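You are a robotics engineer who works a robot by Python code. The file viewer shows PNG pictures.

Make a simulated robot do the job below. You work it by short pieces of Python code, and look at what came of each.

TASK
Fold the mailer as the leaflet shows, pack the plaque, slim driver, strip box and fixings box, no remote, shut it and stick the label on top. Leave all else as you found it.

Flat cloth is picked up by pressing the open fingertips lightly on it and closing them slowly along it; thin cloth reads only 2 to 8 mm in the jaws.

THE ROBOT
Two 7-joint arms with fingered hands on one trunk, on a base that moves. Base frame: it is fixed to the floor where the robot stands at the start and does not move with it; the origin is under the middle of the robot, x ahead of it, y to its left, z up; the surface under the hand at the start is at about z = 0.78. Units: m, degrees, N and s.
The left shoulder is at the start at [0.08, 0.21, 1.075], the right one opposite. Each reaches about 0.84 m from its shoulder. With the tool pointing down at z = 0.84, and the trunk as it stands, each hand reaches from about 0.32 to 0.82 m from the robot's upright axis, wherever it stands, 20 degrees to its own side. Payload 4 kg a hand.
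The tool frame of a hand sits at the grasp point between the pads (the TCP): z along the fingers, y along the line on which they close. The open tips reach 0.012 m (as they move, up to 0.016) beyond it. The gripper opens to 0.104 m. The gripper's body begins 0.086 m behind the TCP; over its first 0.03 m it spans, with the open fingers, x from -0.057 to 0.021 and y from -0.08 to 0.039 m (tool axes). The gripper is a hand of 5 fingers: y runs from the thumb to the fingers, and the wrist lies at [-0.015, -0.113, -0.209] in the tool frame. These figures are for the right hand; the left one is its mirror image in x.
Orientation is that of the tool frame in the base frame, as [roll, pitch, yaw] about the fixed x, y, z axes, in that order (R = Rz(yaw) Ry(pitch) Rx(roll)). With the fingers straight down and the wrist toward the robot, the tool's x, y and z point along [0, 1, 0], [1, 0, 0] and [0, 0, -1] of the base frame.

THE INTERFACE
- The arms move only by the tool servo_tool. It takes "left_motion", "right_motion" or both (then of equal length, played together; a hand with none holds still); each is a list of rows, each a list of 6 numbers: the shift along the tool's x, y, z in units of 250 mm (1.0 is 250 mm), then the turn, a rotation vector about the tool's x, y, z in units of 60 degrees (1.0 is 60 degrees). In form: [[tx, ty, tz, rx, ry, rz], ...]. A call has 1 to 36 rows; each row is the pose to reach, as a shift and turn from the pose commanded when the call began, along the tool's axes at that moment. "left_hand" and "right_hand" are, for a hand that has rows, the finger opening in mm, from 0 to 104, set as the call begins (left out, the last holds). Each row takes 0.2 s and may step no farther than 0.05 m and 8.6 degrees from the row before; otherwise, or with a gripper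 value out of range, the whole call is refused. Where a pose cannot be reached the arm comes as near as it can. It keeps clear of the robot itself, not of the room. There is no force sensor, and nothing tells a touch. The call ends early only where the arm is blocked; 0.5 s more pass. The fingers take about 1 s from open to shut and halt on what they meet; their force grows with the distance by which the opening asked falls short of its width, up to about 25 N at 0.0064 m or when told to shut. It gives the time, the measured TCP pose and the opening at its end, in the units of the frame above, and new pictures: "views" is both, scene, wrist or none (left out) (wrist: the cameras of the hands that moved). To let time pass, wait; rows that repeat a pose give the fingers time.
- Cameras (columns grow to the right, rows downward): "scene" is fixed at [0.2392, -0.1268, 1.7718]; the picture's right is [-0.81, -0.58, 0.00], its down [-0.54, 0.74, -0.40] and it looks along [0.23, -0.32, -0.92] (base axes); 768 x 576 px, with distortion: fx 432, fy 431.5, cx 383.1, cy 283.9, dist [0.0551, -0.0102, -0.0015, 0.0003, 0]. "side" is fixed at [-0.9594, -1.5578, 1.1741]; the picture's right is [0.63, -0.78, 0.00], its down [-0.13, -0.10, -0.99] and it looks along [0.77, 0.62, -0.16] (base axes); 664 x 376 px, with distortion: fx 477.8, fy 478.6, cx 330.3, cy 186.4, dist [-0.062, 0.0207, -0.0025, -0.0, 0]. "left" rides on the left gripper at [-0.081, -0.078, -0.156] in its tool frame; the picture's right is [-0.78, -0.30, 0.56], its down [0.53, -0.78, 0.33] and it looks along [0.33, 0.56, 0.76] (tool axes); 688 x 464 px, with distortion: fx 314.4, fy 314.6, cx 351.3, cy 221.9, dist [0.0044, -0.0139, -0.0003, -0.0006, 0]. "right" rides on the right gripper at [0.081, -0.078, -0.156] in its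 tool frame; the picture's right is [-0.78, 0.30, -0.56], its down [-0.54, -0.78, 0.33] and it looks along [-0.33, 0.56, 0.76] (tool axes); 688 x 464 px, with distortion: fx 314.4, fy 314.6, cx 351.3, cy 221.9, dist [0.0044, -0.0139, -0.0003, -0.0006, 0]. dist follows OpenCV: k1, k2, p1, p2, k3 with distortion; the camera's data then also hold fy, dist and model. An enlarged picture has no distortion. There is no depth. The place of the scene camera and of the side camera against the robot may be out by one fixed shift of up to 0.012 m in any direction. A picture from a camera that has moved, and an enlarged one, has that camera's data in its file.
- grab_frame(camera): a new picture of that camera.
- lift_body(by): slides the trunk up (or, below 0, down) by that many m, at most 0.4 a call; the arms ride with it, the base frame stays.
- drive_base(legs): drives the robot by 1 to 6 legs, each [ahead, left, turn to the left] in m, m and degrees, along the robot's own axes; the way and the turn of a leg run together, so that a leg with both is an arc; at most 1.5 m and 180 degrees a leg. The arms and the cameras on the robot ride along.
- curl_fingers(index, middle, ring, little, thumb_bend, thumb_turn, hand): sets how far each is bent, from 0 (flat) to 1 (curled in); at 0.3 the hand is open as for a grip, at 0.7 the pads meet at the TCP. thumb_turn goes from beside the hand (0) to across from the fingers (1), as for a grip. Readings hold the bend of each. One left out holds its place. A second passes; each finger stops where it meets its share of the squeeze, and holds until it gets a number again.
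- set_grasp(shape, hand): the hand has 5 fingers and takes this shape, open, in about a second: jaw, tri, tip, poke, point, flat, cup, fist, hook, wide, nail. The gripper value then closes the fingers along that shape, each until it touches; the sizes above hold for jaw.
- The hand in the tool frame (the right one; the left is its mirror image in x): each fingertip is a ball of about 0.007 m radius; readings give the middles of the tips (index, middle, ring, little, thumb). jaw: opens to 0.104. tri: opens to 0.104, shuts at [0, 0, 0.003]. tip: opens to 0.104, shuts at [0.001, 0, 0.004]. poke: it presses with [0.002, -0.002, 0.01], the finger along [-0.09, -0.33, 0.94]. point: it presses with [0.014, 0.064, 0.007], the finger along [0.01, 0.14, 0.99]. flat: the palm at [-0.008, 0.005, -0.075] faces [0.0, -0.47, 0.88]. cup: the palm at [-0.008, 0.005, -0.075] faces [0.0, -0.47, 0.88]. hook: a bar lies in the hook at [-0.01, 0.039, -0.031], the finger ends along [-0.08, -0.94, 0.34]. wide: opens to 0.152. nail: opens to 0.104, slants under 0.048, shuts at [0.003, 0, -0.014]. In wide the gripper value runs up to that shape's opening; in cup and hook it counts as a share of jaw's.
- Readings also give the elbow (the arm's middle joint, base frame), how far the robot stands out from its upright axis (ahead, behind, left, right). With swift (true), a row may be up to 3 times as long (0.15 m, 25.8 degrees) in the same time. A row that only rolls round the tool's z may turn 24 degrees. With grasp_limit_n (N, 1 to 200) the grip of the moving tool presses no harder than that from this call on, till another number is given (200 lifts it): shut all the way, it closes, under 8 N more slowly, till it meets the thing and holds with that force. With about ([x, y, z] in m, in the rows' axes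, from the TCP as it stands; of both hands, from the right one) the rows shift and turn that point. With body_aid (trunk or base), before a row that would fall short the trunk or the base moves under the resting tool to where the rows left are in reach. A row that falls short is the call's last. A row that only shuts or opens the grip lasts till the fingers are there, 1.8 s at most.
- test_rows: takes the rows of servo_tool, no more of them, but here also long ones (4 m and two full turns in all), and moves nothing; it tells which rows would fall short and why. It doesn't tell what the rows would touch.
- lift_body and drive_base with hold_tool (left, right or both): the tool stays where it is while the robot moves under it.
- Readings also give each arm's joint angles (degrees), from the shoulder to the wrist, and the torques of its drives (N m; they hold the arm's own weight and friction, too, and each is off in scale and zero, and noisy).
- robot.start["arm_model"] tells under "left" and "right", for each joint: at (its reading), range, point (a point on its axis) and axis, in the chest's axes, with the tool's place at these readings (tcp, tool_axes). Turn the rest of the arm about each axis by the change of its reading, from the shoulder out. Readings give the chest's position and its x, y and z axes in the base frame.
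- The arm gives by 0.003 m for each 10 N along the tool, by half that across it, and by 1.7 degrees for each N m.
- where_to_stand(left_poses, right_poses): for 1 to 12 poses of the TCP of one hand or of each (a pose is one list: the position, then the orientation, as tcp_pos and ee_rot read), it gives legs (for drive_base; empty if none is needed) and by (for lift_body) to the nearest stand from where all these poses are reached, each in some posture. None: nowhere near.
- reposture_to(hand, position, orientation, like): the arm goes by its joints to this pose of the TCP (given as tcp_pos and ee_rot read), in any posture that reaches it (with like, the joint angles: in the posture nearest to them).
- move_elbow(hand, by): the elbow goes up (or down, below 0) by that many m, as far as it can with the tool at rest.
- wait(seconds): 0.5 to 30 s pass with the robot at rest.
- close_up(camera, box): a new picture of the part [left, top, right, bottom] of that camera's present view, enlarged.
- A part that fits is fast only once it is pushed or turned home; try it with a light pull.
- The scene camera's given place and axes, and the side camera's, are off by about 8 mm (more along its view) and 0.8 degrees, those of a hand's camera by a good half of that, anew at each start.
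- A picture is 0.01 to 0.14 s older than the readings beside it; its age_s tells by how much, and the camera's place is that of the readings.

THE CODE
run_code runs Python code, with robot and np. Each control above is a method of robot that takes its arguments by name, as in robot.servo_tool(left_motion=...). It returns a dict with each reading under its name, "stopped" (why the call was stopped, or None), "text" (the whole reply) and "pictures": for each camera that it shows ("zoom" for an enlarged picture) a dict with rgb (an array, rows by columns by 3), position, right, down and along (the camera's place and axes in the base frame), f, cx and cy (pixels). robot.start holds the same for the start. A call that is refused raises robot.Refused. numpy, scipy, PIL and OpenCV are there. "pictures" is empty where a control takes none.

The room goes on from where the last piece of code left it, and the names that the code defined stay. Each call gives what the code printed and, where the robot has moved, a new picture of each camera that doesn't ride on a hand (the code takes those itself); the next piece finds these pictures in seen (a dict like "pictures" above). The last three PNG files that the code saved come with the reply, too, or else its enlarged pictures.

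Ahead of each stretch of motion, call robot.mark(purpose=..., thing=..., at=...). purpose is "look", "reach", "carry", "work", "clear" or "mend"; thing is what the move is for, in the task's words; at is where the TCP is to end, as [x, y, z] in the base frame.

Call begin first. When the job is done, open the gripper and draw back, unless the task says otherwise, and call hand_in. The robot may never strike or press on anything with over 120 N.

Request:
begin()

```text
The code runs in /workdir/runs/start0.
time: 0.0
left_tcp_pos: [0.4516, -0.0464, 0.9786]
left_ee_rot: [-179.8, -0.2, 89.9]
left_grip_width: 0.1036
left_shape: jaw
left_bend: [0.3, 0.3, 0.3, 0.3, 0.3, 0.97]
left_fingertips: [[-0.0059, 0.0582, 0.0033], [0.0112, 0.0597, 0.0035], [0.0274, 0.0599, 0.0], [0.0432, 0.0565, -0.0187], [0.0005, -0.059, 0.0015]]
left_joint angles: [-58.4, 62.1, 19.7, 96.9, -47.9, -115.3, 6.9]
left_joint torques: [0.07, 11.77, -1.9, 2.49, -0.21, 0.8, -0.07]
left_elbow: [0.2065, -0.0128, 0.9154]
right_tcp_pos: [0.3447, -0.4249, 0.9444]
right_ee_rot: [-179.8, -0.1, 90.0]
right_grip_width: 0.1035
right_shape: jaw
right_bend: [0.3, 0.3, 0.3, 0.3, 0.3, 0.97]
right_fingertips: [[0.0066, 0.0571, 0.0038], [-0.0118, 0.0593, 0.004], [-0.0276, 0.0582, -0.0003], [-0.0431, 0.0572, -0.0182], [-0.0002, -0.0588, 0.0014]]
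right_joint angles: [83.2, 54.2, -30.3, 115.7, 65.3, -115.3, -3.1]
right_joint torques: [1.0, 9.21, 2.39, 1.24, 0.07, 1.03, -0.13]
right_elbow: [0.0968, -0.4444, 0.8858]
trunk travel left (down, up): [-0.45, 0.39]
robot x, y, heading: [-0.0002, -0.0018, -0.0]
stands out: [0.527, 0.27, 0.297, 0.516]
chest position: [0.0031, -0.002, 1.0747]
chest axes: [[1.0, 0.0, -0.0018], [0.0, 1.0, 0.0019], [0.0018, -0.0019, 1.0]]
at 0 s; pictures: scene, side
```

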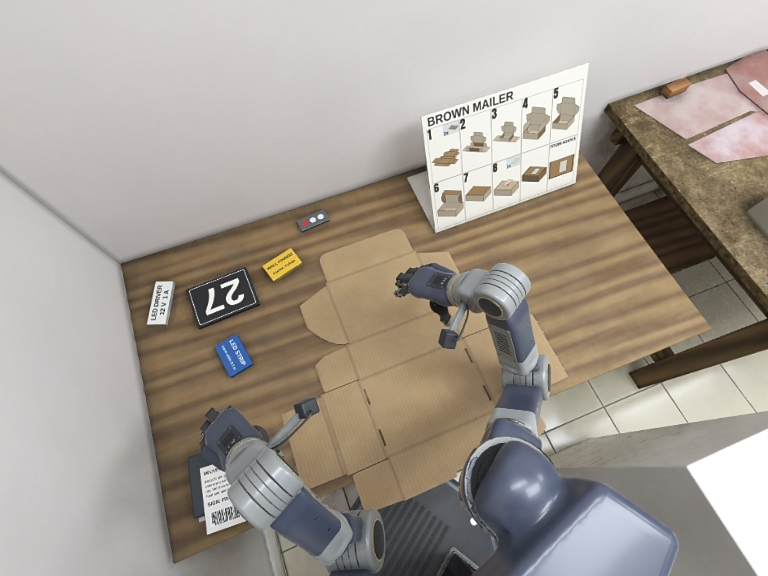

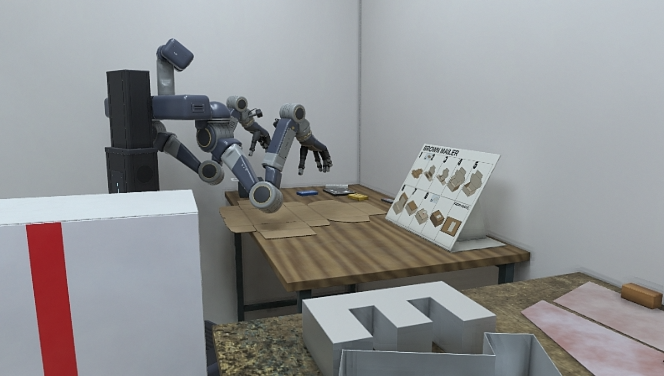

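```python
from PIL import Image
import cv2
def save(p,name):
    Image.fromarray(p['rgb']).save(name)
r=robot.close_up(camera='scene',box=[415,55,600,240]); save(r['pictures']['zoom'],'leaf.png'); print(r['text'])
r=robot.close_up(camera='scene',box=[420,115,510,225]); save(r['pictures']['zoom'],'leaf1.png')
r=robot.close_up(camera='scene',box=[490,80,590,205]); save(r['pictures']['zoom'],'leaf2.png')
print(robot.start.keys()); print(robot.start['arm_model'])
print({k:v for k,v in r['pictures']['zoom'].items() if k!='rgb'})
```

```text
3.16 times; it has an f, cx and cy of its own
dict_keys(['stopped', 'text', 'time', 'left_tcp_pos', 'left_ee_rot', 'left_grip_width', 'left_shape', 'left_bend', 'left_fingertips', 'left_joint angles', 'left_joint torques', 'left_elbow', 'right_tcp_pos', 'right_ee_rot', 'right_grip_width', 'right_shape', 'right_bend', 'right_fingertips', 'right_joint angles', 'right_joint torques', 'right_elbow', 'trunk travel left (down, up)', 'robot x, y, heading', 'stands out', 'chest position', 'chest axes', 'pictures', 'arm_model'])
{'left': {'at': [-58.41, 62.06, 19.7, 96.9, -47.88, -115.31, 6.86], 'range': [[-107.0, 107.0], [-66.0, 124.0], [-147.0, 147.0], [2.0, 147.0], [-164.0, 164.0], [-115.0, 115.0], [-172.0, 172.0]], 'point': [[0.0779, 0.2121, 0.0698], [0.078, 0.212, -0.0002], [0.1198, 0.1442, -0.0421], [0.2068, -0.0101, -0.1567], [0.2402, -0.0048, -0.0647], [0.3335, -0.0264, 0.1154], [0.3758, -0.0265, 0.0596]], 'axis': [[-0.0018, 0.0019, 1.0], [-0.8518, -0.5238, -0.0006], [-0.4636, 0.7534, 0.4664], [-0.7198, -0.6272, 0.2976], [-0.4573, 0.1057, -0.883], [-0.0953, -0.993, -0.0696], [-0.6038, 0.0021, 0.7971]], 'slides': [False, False, False, False, False, False, False], 'tcp': [0.4475, -0.0419, -0.0935], 'tool_axes': [[0.0, 1.0, -0.0026], [1.0, 0.0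, 0.0025], [0.0025, -0.0026, -1.0]]}, 'right': {'at': [83.22, 54.2, -30.29, 115.74, 65.35, -115.3, -3.12], 'range': [[-107.0, 107.0], [-66.0, 124.0], [-147.0, 147.0], [2.0, 147.0], [-164.0, 164.0], [-115.0, 115.0], [-172.0, 172.0]], 'point': [[0.0779, -0.2079, 0.0706], [0.078, -0.208, 0.0006], [0.0867, -0.2806, -0.0519], [0.0959, -0.4411, -0.1884], [0.1336, -0.4273, -0.099], [0.2278, -0.4368, 0.0817], [0.2701, -0.437, 0.0259]], 'axis': [[0.0018, -0.0019, -1.0], [-0.993, -0.118, -0.0016], [0.0968, -0.8065, -0.5833], [-0.8234, -0.3941, 0.4083], [0.4617, -0.0468, 0.8858], [-0.0435, -0.9986, -0.0301], [0.6036, -0.0023, -0.7973]], 'slides': [False, False, False, False, False, False, False], 'tcp': [0.3417, -0.4224, -0.1273], 'tool_axes': [[0.0001, 1.0, -0.0028], [1.0, -0.0001, 0.0023], [0.0023, -0.0028, -1.0]]}}
{'position': array([ 0.2392, -0.1268,  1.7718]), 'right': array([-0.8119, -0.5838,  0.    ]), 'down': array([-0.5355,  0.7448, -0.3983]), 'along': array([ 0.2325, -0.3234, -0.9173]), 'f': 2022.1, 'cx': -339.7, 'cy': 939.7, 'age_s': 0.06}
at 0 s; pictures: leaf.png, leaf1.png, leaf2.png
```

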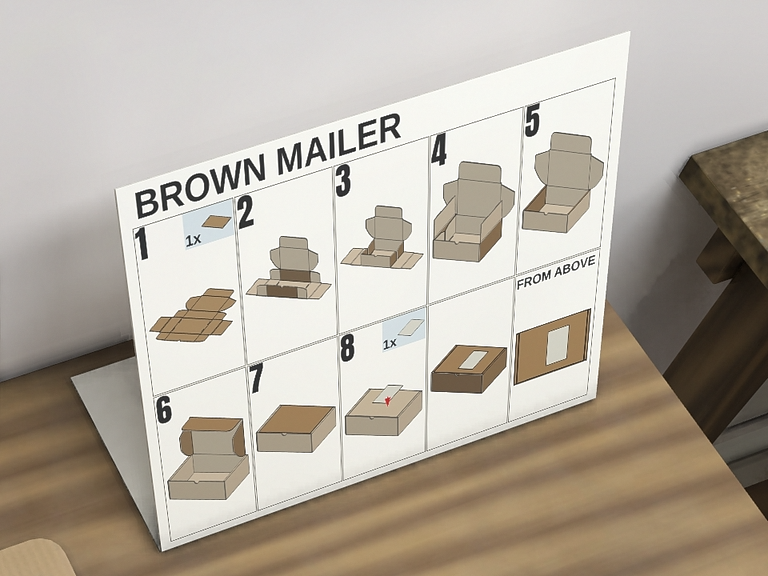

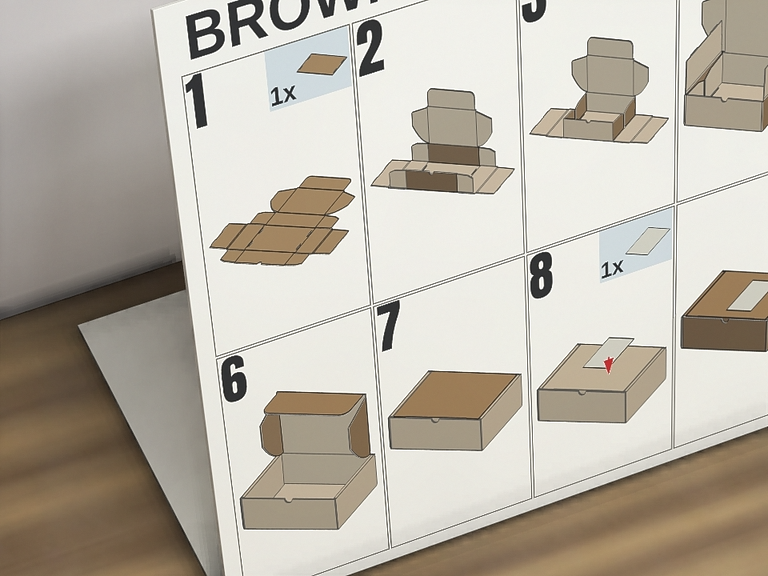

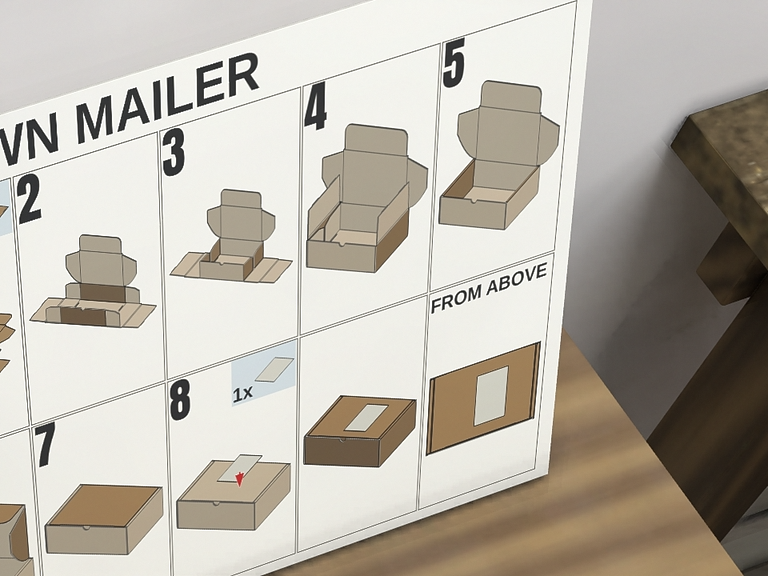

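```python
def zoom(cam,box,name):
    r=robot.close_up(camera=cam,box=box); p=r['pictures']['zoom']; save(p,name); return p
zoom('scene',[455,110,525,160],'a.png')
zoom('scene',[515,85,585,145],'b.png')
zoom('scene',[430,165,510,225],'c.png')
```

```text
at 0 s; pictures: a.png, b.png, c.png
```

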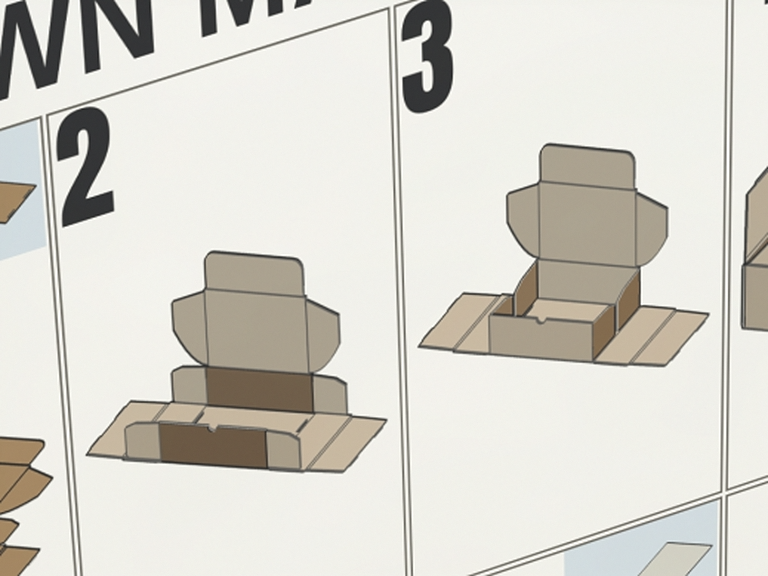

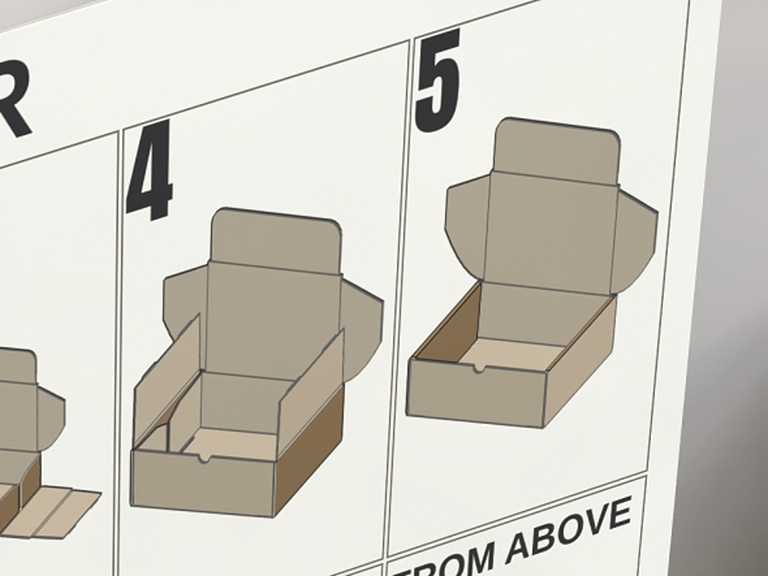

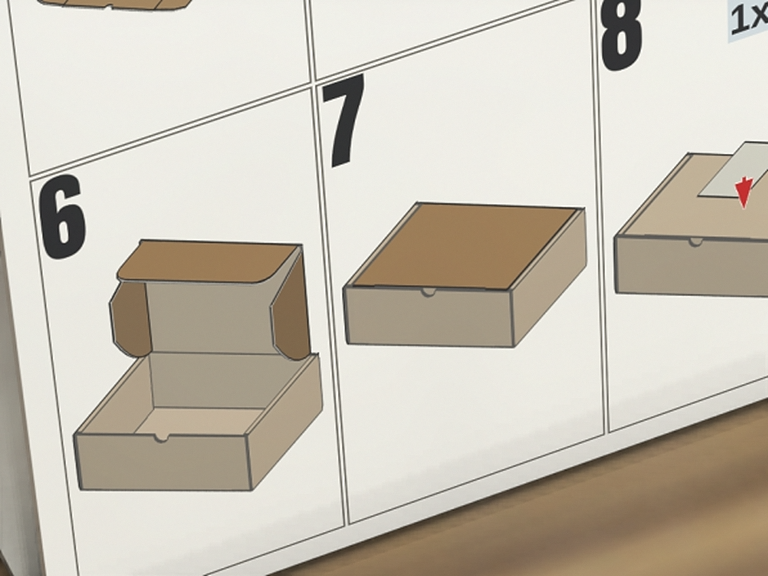

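```python
zb=zoom('scene',[260,215,600,510],'a.png')
zi=zoom('scene',[130,195,340,385],'b.png')
zl=zoom('scene',[160,400,340,560],'c.png')
```

```text
at 0 s; pictures: a.png, b.png, c.png
```

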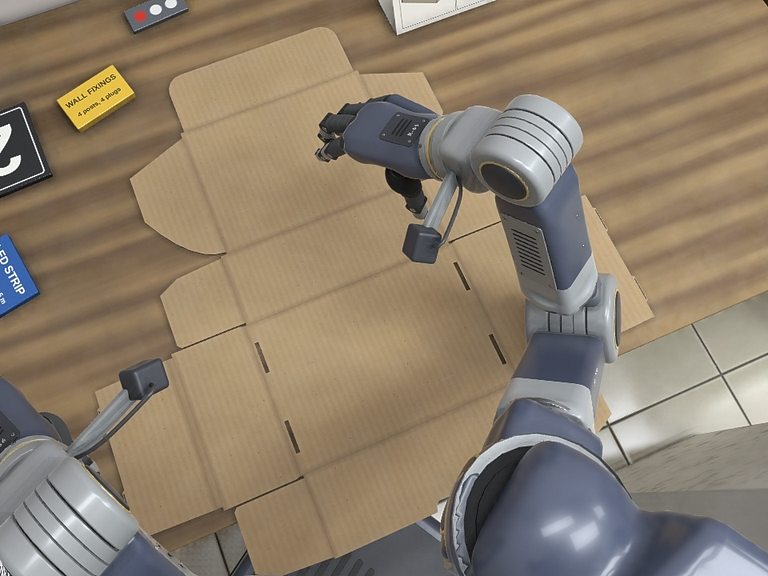

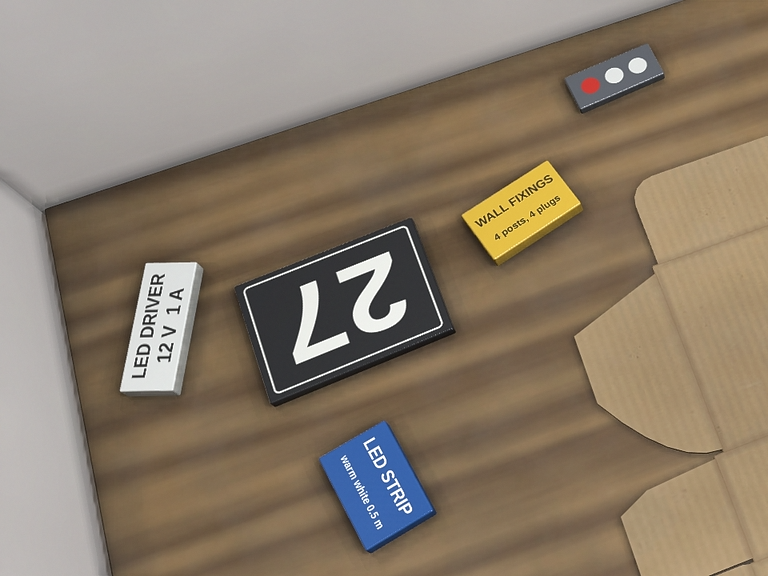

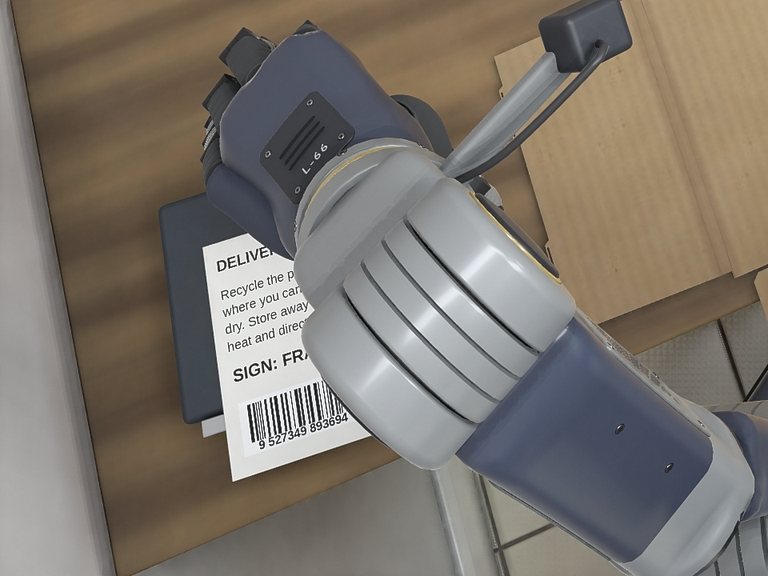

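```python
from scipy.spatial.transform import Rotation as Rot
def cammat(p):
    return np.array([p['right'],p['down'],p['along']],float)
def K(p):
    return p['f'],p.get('fy',p['f']),p['cx'],p['cy']
def proj(p,P):
    P=np.asarray(P,float); sh=P.shape[:-1]
    c=(P.reshape(-1,3)-np.array(p['position']))@cammat(p).T
    x=c[:,0]/c[:,2]; y=c[:,1]/c[:,2]
    d=p.get('dist')
    if d is not None:
        k1,k2,p1,p2,k3=d; r2=x*x+y*y; f=1+k1*r2+k2*r2*r2+k3*r2**3
        x,y=x*f+2*p1*x*y+p2*(r2+2*x*x), y*f+p1*(r2+2*y*y)+2*p2*x*y
    fx,fy,cx,cy=K(p)
    uv=np.stack([fx*x+cx,fy*y+cy],-1); uv[c[:,2]<=0]=-1e4
    return uv.reshape(sh+(2,))
def ray(p,uv):
    fx,fy,cx,cy=K(p)
    d=p.get('dist')
    if d is not None:
        n=cv2.undistortPoints(np.array([[uv]],float),np.array([[fx,0,cx],[0,fy,cy],[0,0,1.]]),np.array(d,float))[0,0]
    else: n=np.array([(uv[0]-cx)/fx,(uv[1]-cy)/fy])
    v=np.array([n[0],n[1],1])@cammat(p); return v/np.linalg.norm(v)
def onz(p,uv,z):
    v=ray(p,uv); o=np.array(p['position']); return o+v*(z-o[2])/v[2]
def tri(obs):
    A=np.zeros((3,3)); b=np.zeros(3)
    for p,uv in obs:
        v=ray(p,uv); M=np.eye(3)-np.outer(v,v); A+=M; b+=M@np.array(p['position'])
    X=np.linalg.solve(A,b)
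    return X,[float(np.linalg.norm(np.cross(X-np.array(p['position']),ray(p,uv)))) for p,uv in obs]
def grab(c):
    return robot.grab_frame(camera=c)['pictures'][c]
S0=grab('scene'); L0=grab('left'); R0=grab('right'); D0=grab('side')
print({k:v for k,v in S0.items() if k!='rgb'})
print({k:v for k,v in L0.items() if k!='rgb'})
save(L0,'a.png'); save(R0,'b.png')
def ortho(p,z,xr,yr,res=0.001):
    xs=np.arange(xr[1],xr[0],-res); ys=np.arange(yr[1],yr[0],-res)
    X,Y=np.meshgrid(xs,ys,indexing='ij')
    uv=proj(p,np.stack([X,Y,np.full_like(X,z)],-1)).astype(np.float32)
    return cv2.remap(p['rgb'],uv[...,0],uv[...,1],cv2.INTER_CUBIC)
im=ortho(S0,0.78,(-0.3,1.2),(-1.2,0.5),0.0016)
Image.fromarray(im).save('c.png')
for uv in [(122,263),(175,563),(710,329),(585,160)]: print(onz(S0,uv,0.78))
```

```text
{'position': array([ 0.2392, -0.1268,  1.7718]), 'right': array([-0.8119, -0.5838,  0.    ]), 'down': array([-0.5355,  0.7448, -0.3983]), 'along': array([ 0.2325, -0.3234, -0.9173]), 'f': 432.0, 'cx': 383.1, 'cy': 283.9, 'fy': 431.5, 'dist': array([ 0.0551, -0.0102, -0.0015,  0.0003,  0.    ]), 'model': 'radial', 'age_s': 0.06}
{'position': array([ 0.3743, -0.1278,  1.1354]), 'right': array([-0.2972, -0.7761, -0.5562]), 'down': array([-0.7772,  0.535 , -0.3313]), 'along': array([ 0.5547,  0.3337, -0.7622]), 'f': 314.4, 'cx': 351.3, 'cy': 221.9, 'fy': 314.6, 'dist': array([ 0.0044, -0.0139, -0.0003, -0.0006,  0.    ]), 'model': 'radial', 'age_s': 0.042}
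[ 1.05575974 -0.13981708  0.78      ]
[0.47323747 0.2294242  0.78      ]
[-0.19578694 -0.82747899  0.78      ]
[ 0.25185354 -1.11489877  0.78      ]
at 0 s; pictures: a.png, b.png, c.png
```

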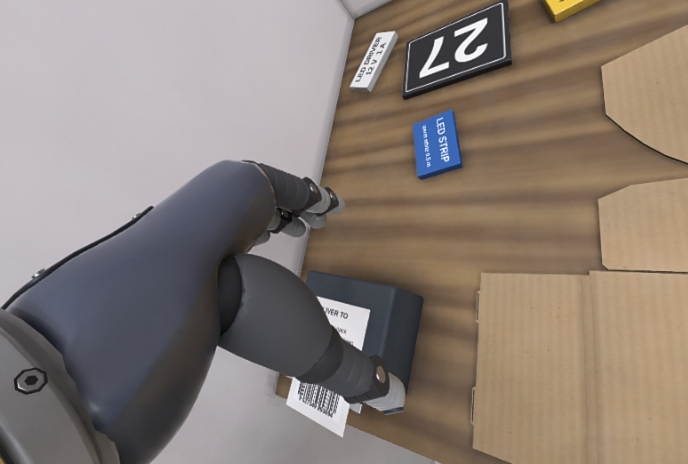

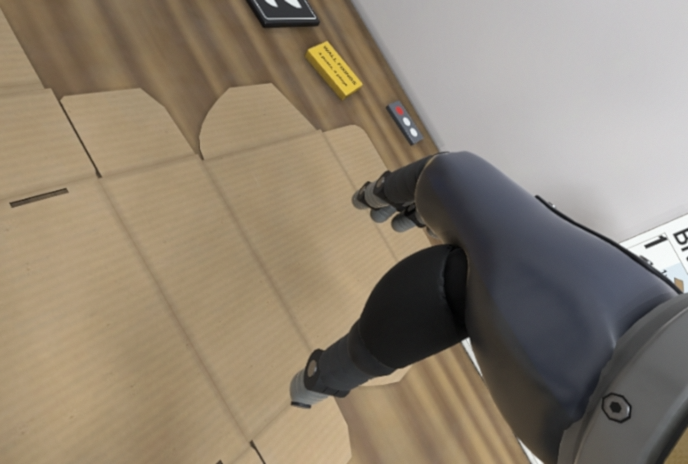

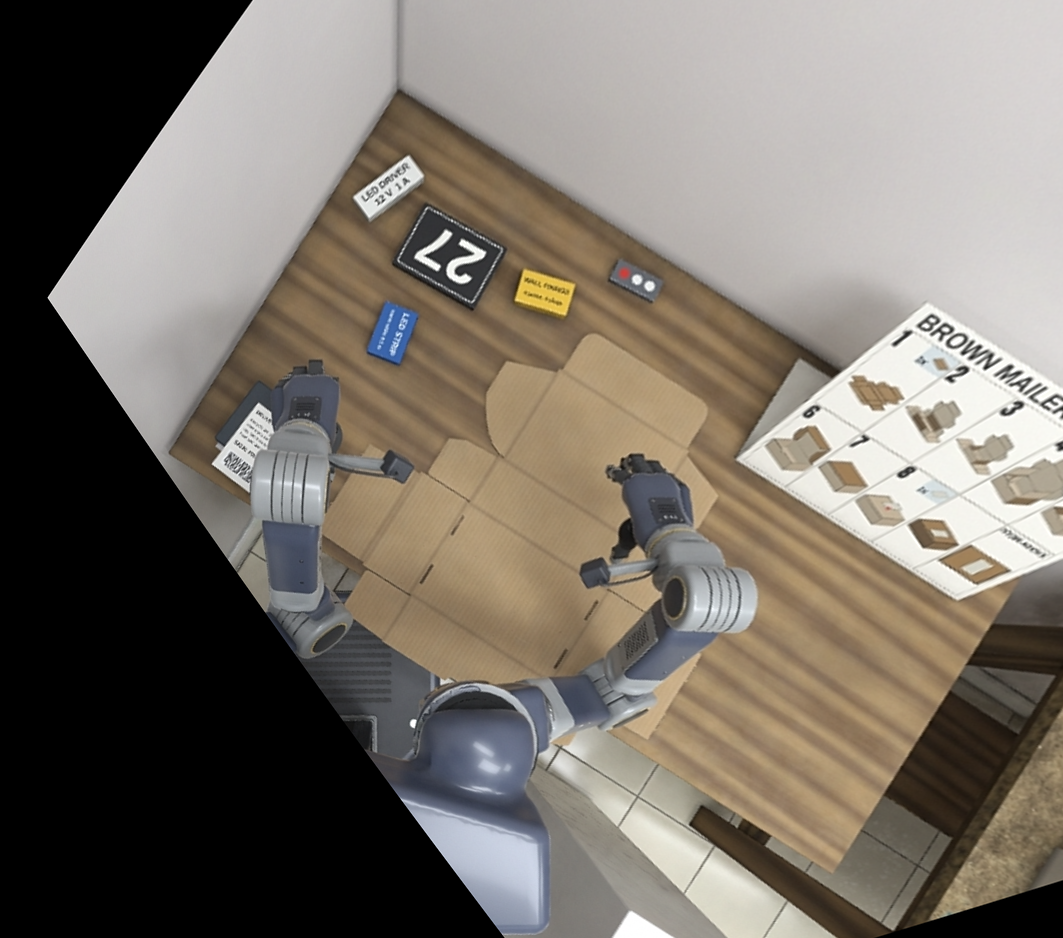

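```python
TH=np.radians(-32.3)
def setT(th):
    global TH,RT
    TH=th; RT=Rot.from_euler('z',th).as_matrix()
setT(TH)
def W(p): return np.asarray(p,float)@RT.T   # table frame -> base
def T(p): return np.asarray(p,float)@RT     # base -> table frame
def orthoT(ps,z,ur,vr,res=0.001,grid=0.05):
    us=np.arange(ur[1],ur[0],-res); vs=np.arange(vr[1],vr[0],-res)
    U,V=np.meshgrid(us,vs,indexing='ij')
    P=W(np.stack([U,V,np.full_like(U,z)],-1))
    out=np.zeros(U.shape+(3,),np.uint8)
    for p in ps:
        uv=proj(p,P).astype(np.float32); h,w=p['rgb'].shape[:2]
        m=(uv[...,0]>=1)&(uv[...,0]<w-2)&(uv[...,1]>=1)&(uv[...,1]<h-2)
        im=cv2.remap(p['rgb'],uv[...,0],uv[...,1],cv2.INTER_CUBIC); out[m]=im[m]
    if grid:
        for u in np.arange(np.ceil(ur[0]/grid)*grid,ur[1],grid):
            r=int(round((ur[1]-u)/res)); cv2.line(out,(0,r),(8,r),(255,0,0),1); cv2.putText(out,'%.2f'%u,(10,r+4),0,0.4,(255,0,0),1)
        for v in np.arange(np.ceil(vr[0]/grid)*grid,vr[1],grid):
            c=int(round((vr[1]-v)/res)); cv2.line(out,(c,0),(c,8),(255,0,0),1); cv2.putText(out,'%.2f'%v,(c-16,22),0,0.4,(255,0,0),1)
    return out
def cu(cam,box): return robot.close_up(camera=cam,box=[int(b) for b in box])['pictures']['zoom']
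tiles=[cu('scene',[x,y,x+160,y+120]) for x in range(120,600,150) for y in range(190,480,110) if y+120<=576]+[cu('scene',[x,456,x+160,576]) for x in range(120,600,150)]
im=orthoT([S0]+tiles,0.783,(0.15,0.9),(-0.55,0.3),0.0007); Image.fromarray(im).save('a.png')
im=orthoT([R0],0.783,(0.15,0.9),(-0.55,0.3),0.0007); Image.fromarray(im).save('b.png')
im=orthoT([L0],0.783,(0.15,1.0),(-0.25,0.55),0.0007); Image.fromarray(im).save('c.png')
```

```text
at 0 s; pictures: a.png, b.png, c.png
```

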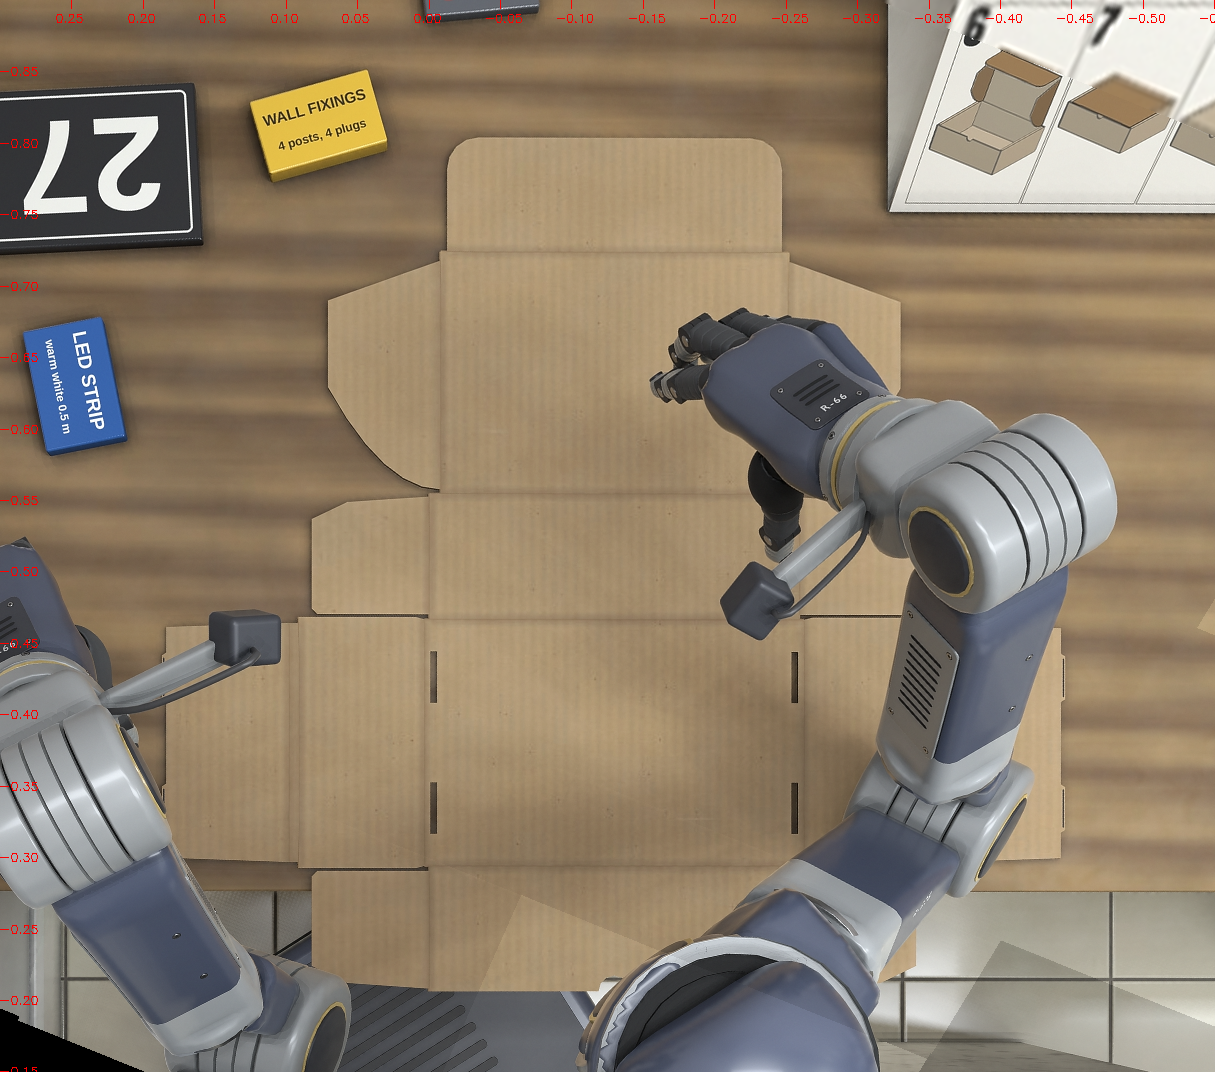

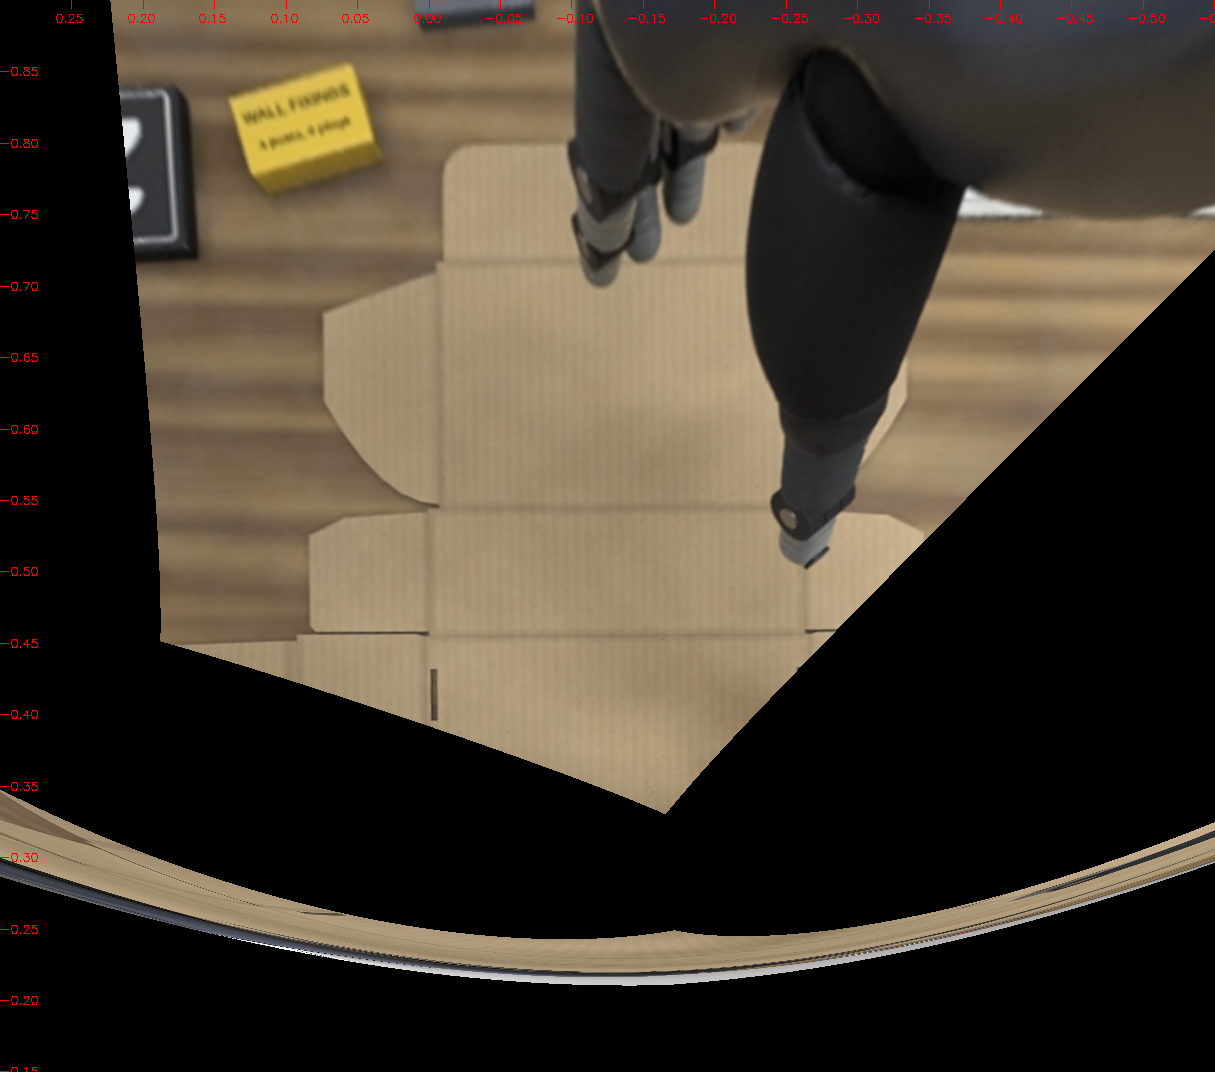

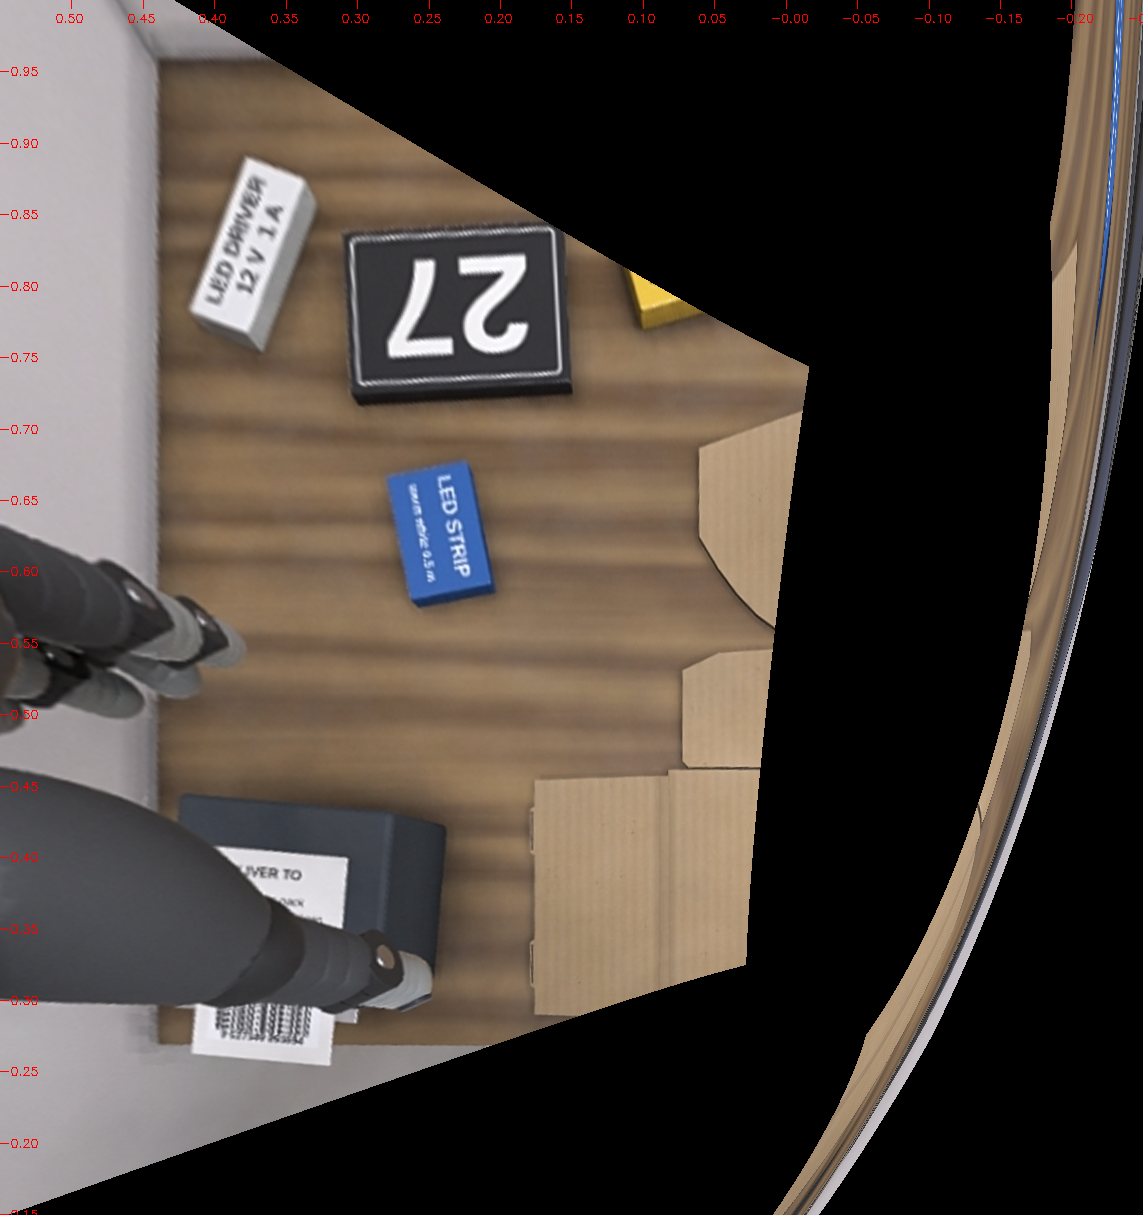

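```python
zoom('side',[205,160,405,273],'a.png')
zoom('left',[270,250,530,450],'b.png')
zoom('side',[90,20,420,300],'c.png')
```

```text
at 0 s; pictures: a.png, b.png, c.png
```

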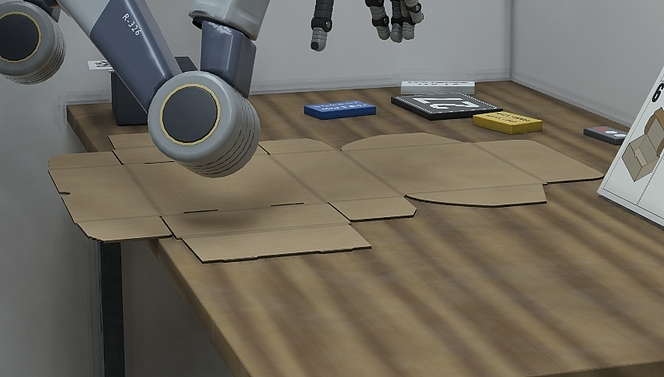

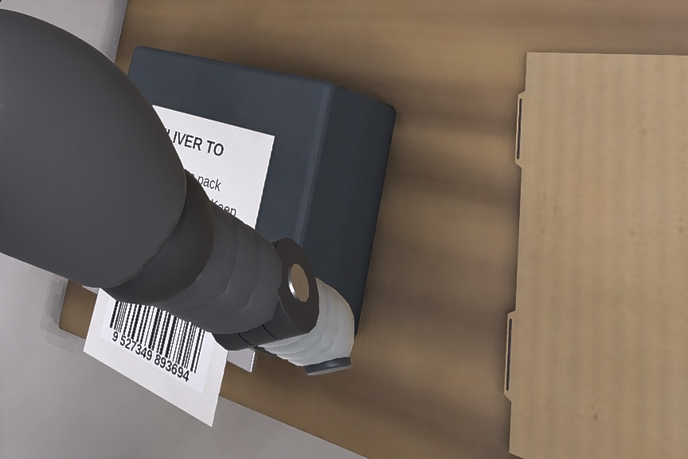

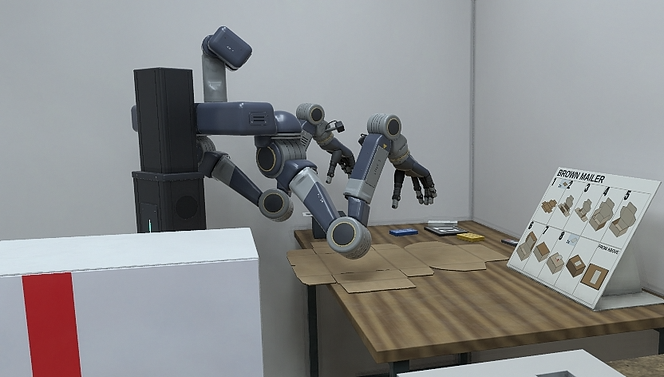

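```python
zoom('side',[250,212,330,257],'a.png')
zoom('side',[320,192,400,237],'b.png')
zoom('side',[215,168,295,213],'c.png')
```

```text
at 0 s; pictures: a.png, b.png, c.png
```

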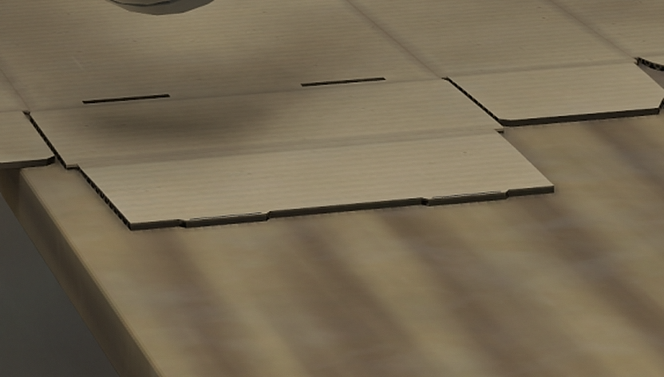

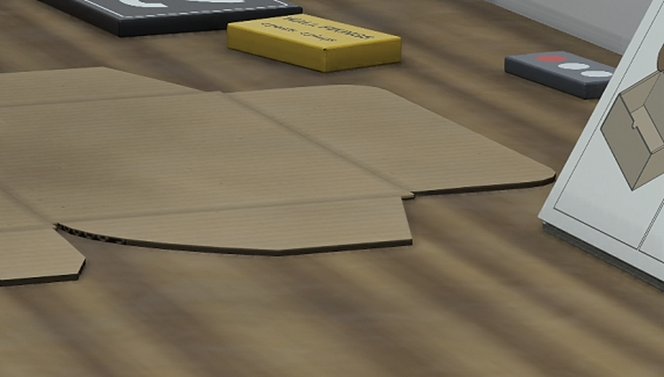

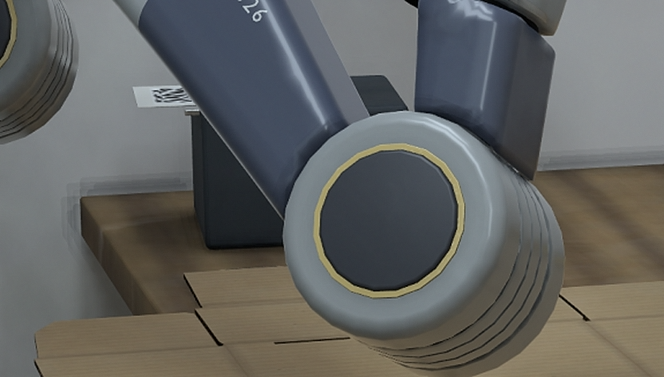

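```python
for n,uv,z in [('box bottom a',(548,449),0),('box bottom b',(767,404),0),('box top corner',(688,466),1.0),('box top corner',(688,466),0.9),('wall-floor',(275,545),0)]:
    P=onz(S0,uv,z); print(n,P.round(3),T(P).round(3))
print(tri([(S0,(688,466)),(D0,(198,212))]), tri([(S0,(688,466)),(D0,(191,190))]))
zoom('scene',[240,380,768,576],'a.png')
im=orthoT([S0],0.0,(-0.6,0.9),(-1.3,0.6),0.002,0.1); Image.fromarray(im).save('b.png')
zoom('side',[0,150,400,376],'c.png')
AM=robot.start['arm_model']
def fk(side,q,full=False):
    m=AM[side]; R=np.eye(3); t=np.zeros(3); pts=[]; axs=[]; Rs=[]
    for i in range(7):
        a=np.array(m['axis'][i]); a=a/np.linalg.norm(a); p=np.array(m['point'][i])
        pts.append(R@p+t); axs.append(R@a)
        Ri=Rot.from_rotvec(a*np.radians(q[i]-m['at'][i])).as_matrix()
        t=R@(p-Ri@p)+t; R=R@Ri; Rs.append((R,t))
    P=R@np.array(m['tcp'])+t; A=R@np.array(m['tool_axes']).T
    return (P,A,np.array(pts),np.array(axs)) if full else (P,A)
for s in ['left','right']:
    print(fk(s,[0,0,0,0,0,0,0],True))
```

```text
box bottom a [-0.218 -0.561  0.   ] [ 0.116 -0.591  0.   ]
box bottom b [-0.81  -1.203  0.   ] [-0.042 -1.45   0.   ]
box top corner [-0.149 -0.425  1.   ] [ 0.101 -0.439  1.   ]
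box top corner [-0.199 -0.464  0.9  ] [ 0.079 -0.498  0.9  ]
wall-floor [0.414 0.277 0.   ] [0.202 0.455 0.   ]
(array([-0.19890409, -0.46979842,  0.89119322]), [0.005392935767505354, 0.005392935767505427]) (array([-0.1830743 , -0.44196088,  0.94554087]), [0.007724236755220593, 0.007724236755220614])
(array([ 0.04421291,  0.19547032, -0.83556923]), array([[-5.14573513e-05,  7.99678650e-01, -6.00435460e-01],
       [ 1.00000175e+00, -1.04871278e-03, -1.47376161e-03],
       [-1.80430595e-03, -6.00432517e-01, -7.99679996e-01]]), array([[ 7.79000000e-02,  2.12100000e-01,  6.98000000e-02],
       [ 7.79842702e-02,  2.11962140e-01, -1.99956379e-04],
       [ 7.82192210e-02,  2.11863182e-01, -9.01978731e-02],
       [ 5.85733112e-02,  2.11432178e-01, -3.00256204e-01],
       [ 7.87694914e-02,  2.11242659e-01, -3.96171419e-01],
       [ 7.90975036e-02,  2.10851021e-01, -6.00149847e-01],
       [ 7.92388318e-02,  2.10772462e-01, -6.70170657e-01]]), array([[-1.79999384e-03,  1.89999349e-03,  9.99996575e-01],
       [-2.45467871e-05, -9.99998311e-01,  1.83797044e-03],
       [-1.68418674e-03,  1.85428918e-03,  9.99996863e-01],
       [-5.32859939e-05, -9.99998339e-01,  1.82164408e-03],
       [-1.73725615e-03,  1.73303592e-03,  9.99996989e-01],
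       [-5.73480278e-05, -9.99998360e-01,  1.81033045e-03],
       [-1.73894552e-03,  1.83174823e-03,  9.99996810e-01]]))
(array([ 0.0440607 , -0.19453218, -0.83474835]), array([[ 4.60993432e-05,  7.99643690e-01, -6.00481325e-01],
       [ 1.00000219e+00, -1.16130331e-03, -1.46090886e-03],
       [-1.86185449e-03, -6.00478077e-01, -7.99645656e-01]]), array([[ 7.79000000e-02, -2.07900000e-01,  7.06000000e-02],
       [ 7.79901612e-02, -2.08054922e-01,  6.00086642e-04],
       [ 7.81540916e-02, -2.08234338e-01, -8.94145840e-02],
       [ 5.85585363e-02, -2.08569436e-01, -2.99398017e-01],
       [ 7.86603703e-02, -2.08771205e-01, -3.95314467e-01],
       [ 7.89965453e-02, -2.09094500e-01, -5.99314866e-01],
       [ 7.91555604e-02, -2.09261907e-01, -6.69335696e-01]]), array([[ 1.79999384e-03, -1.89999349e-03, -9.99996575e-01],
       [-5.95118045e-05, -9.99998263e-01,  1.86308913e-03],
       [ 1.76068485e-03, -1.84107136e-03, -9.99996755e-01],
       [-7.69965332e-05, -9.99998256e-01,  1.86579786e-03],
       [ 1.70678278e-03, -1.81816688e-03, -9.99996891e-01],
       [-7.71071247e-05, -9.99998322e-01,  1.83008793e-03],
       [ 1.60112135e-03, -1.86911848e-03, -9.99996971e-01]]))
at 0 s; pictures: a.png, b.png, c.png
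```

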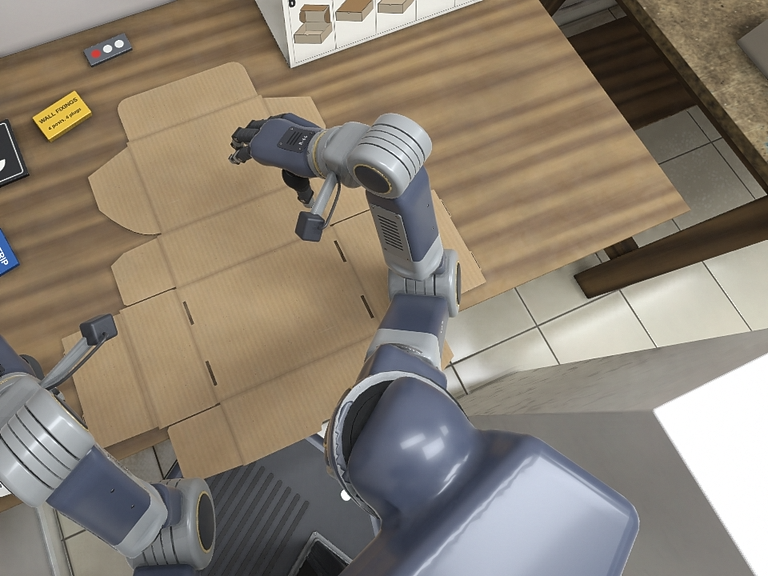

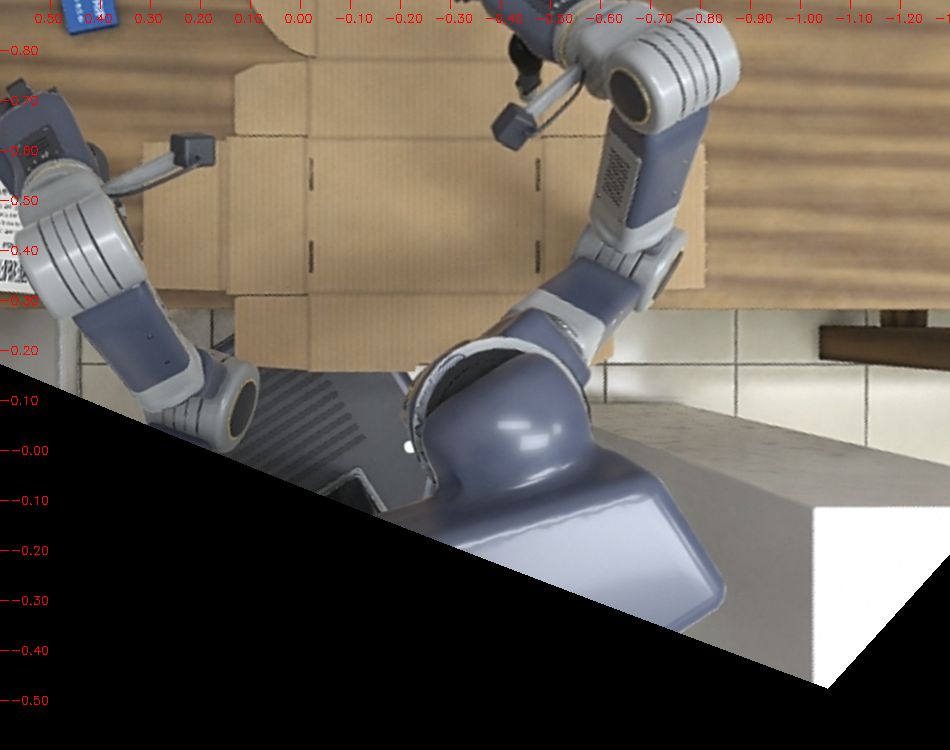

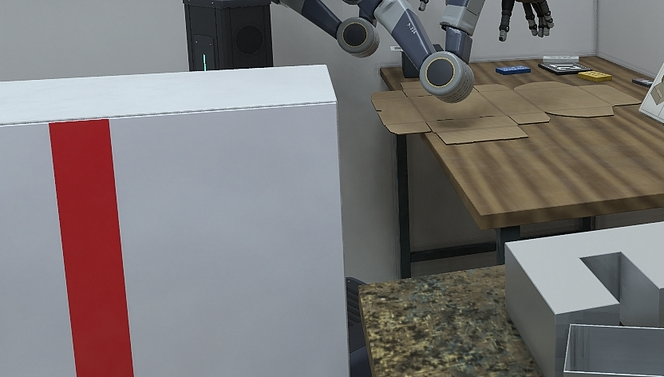

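```python
def mosaic(cam,nx=3,ny=3,box=None):
    w,h={'scene':(768,576),'side':(664,376),'left':(688,464),'right':(688,464)}[cam]
    x0,y0,x1,y1=box or (0,0,w,h)
    out=[]
    dx=(x1-x0)/nx; dy=(y1-y0)/ny
    for i in range(nx):
        for j in range(ny):
            out.append(cu(cam,[max(0,x0+i*dx-6),max(0,y0+j*dy-6),min(w,x0+(i+1)*dx+6),min(h,y0+(j+1)*dy+6)]))
    return out
MS0=tiles; ML0=mosaic('left'); MR0=mosaic('right'); MD0=mosaic('side',3,3,(210,170,400,265))
UR=(0.15,0.98); VR=(-0.55,0.47); RES=0.0007
O={k:orthoT(m,0.783,UR,VR,RES,0) for k,m in [('scene',MS0),('left',ML0),('right',MR0),('side',MD0)]}
Image.fromarray(O['side']).save('a.png')
Image.fromarray(((O['scene'].astype(int)+O['right'])//2).astype(np.uint8)).save('b.png')
Image.fromarray(((O['scene'].astype(int)+O['left'])//2).astype(np.uint8)).save('c.png')
```

```text
at 0 s; pictures: a.png, b.png, c.png
```

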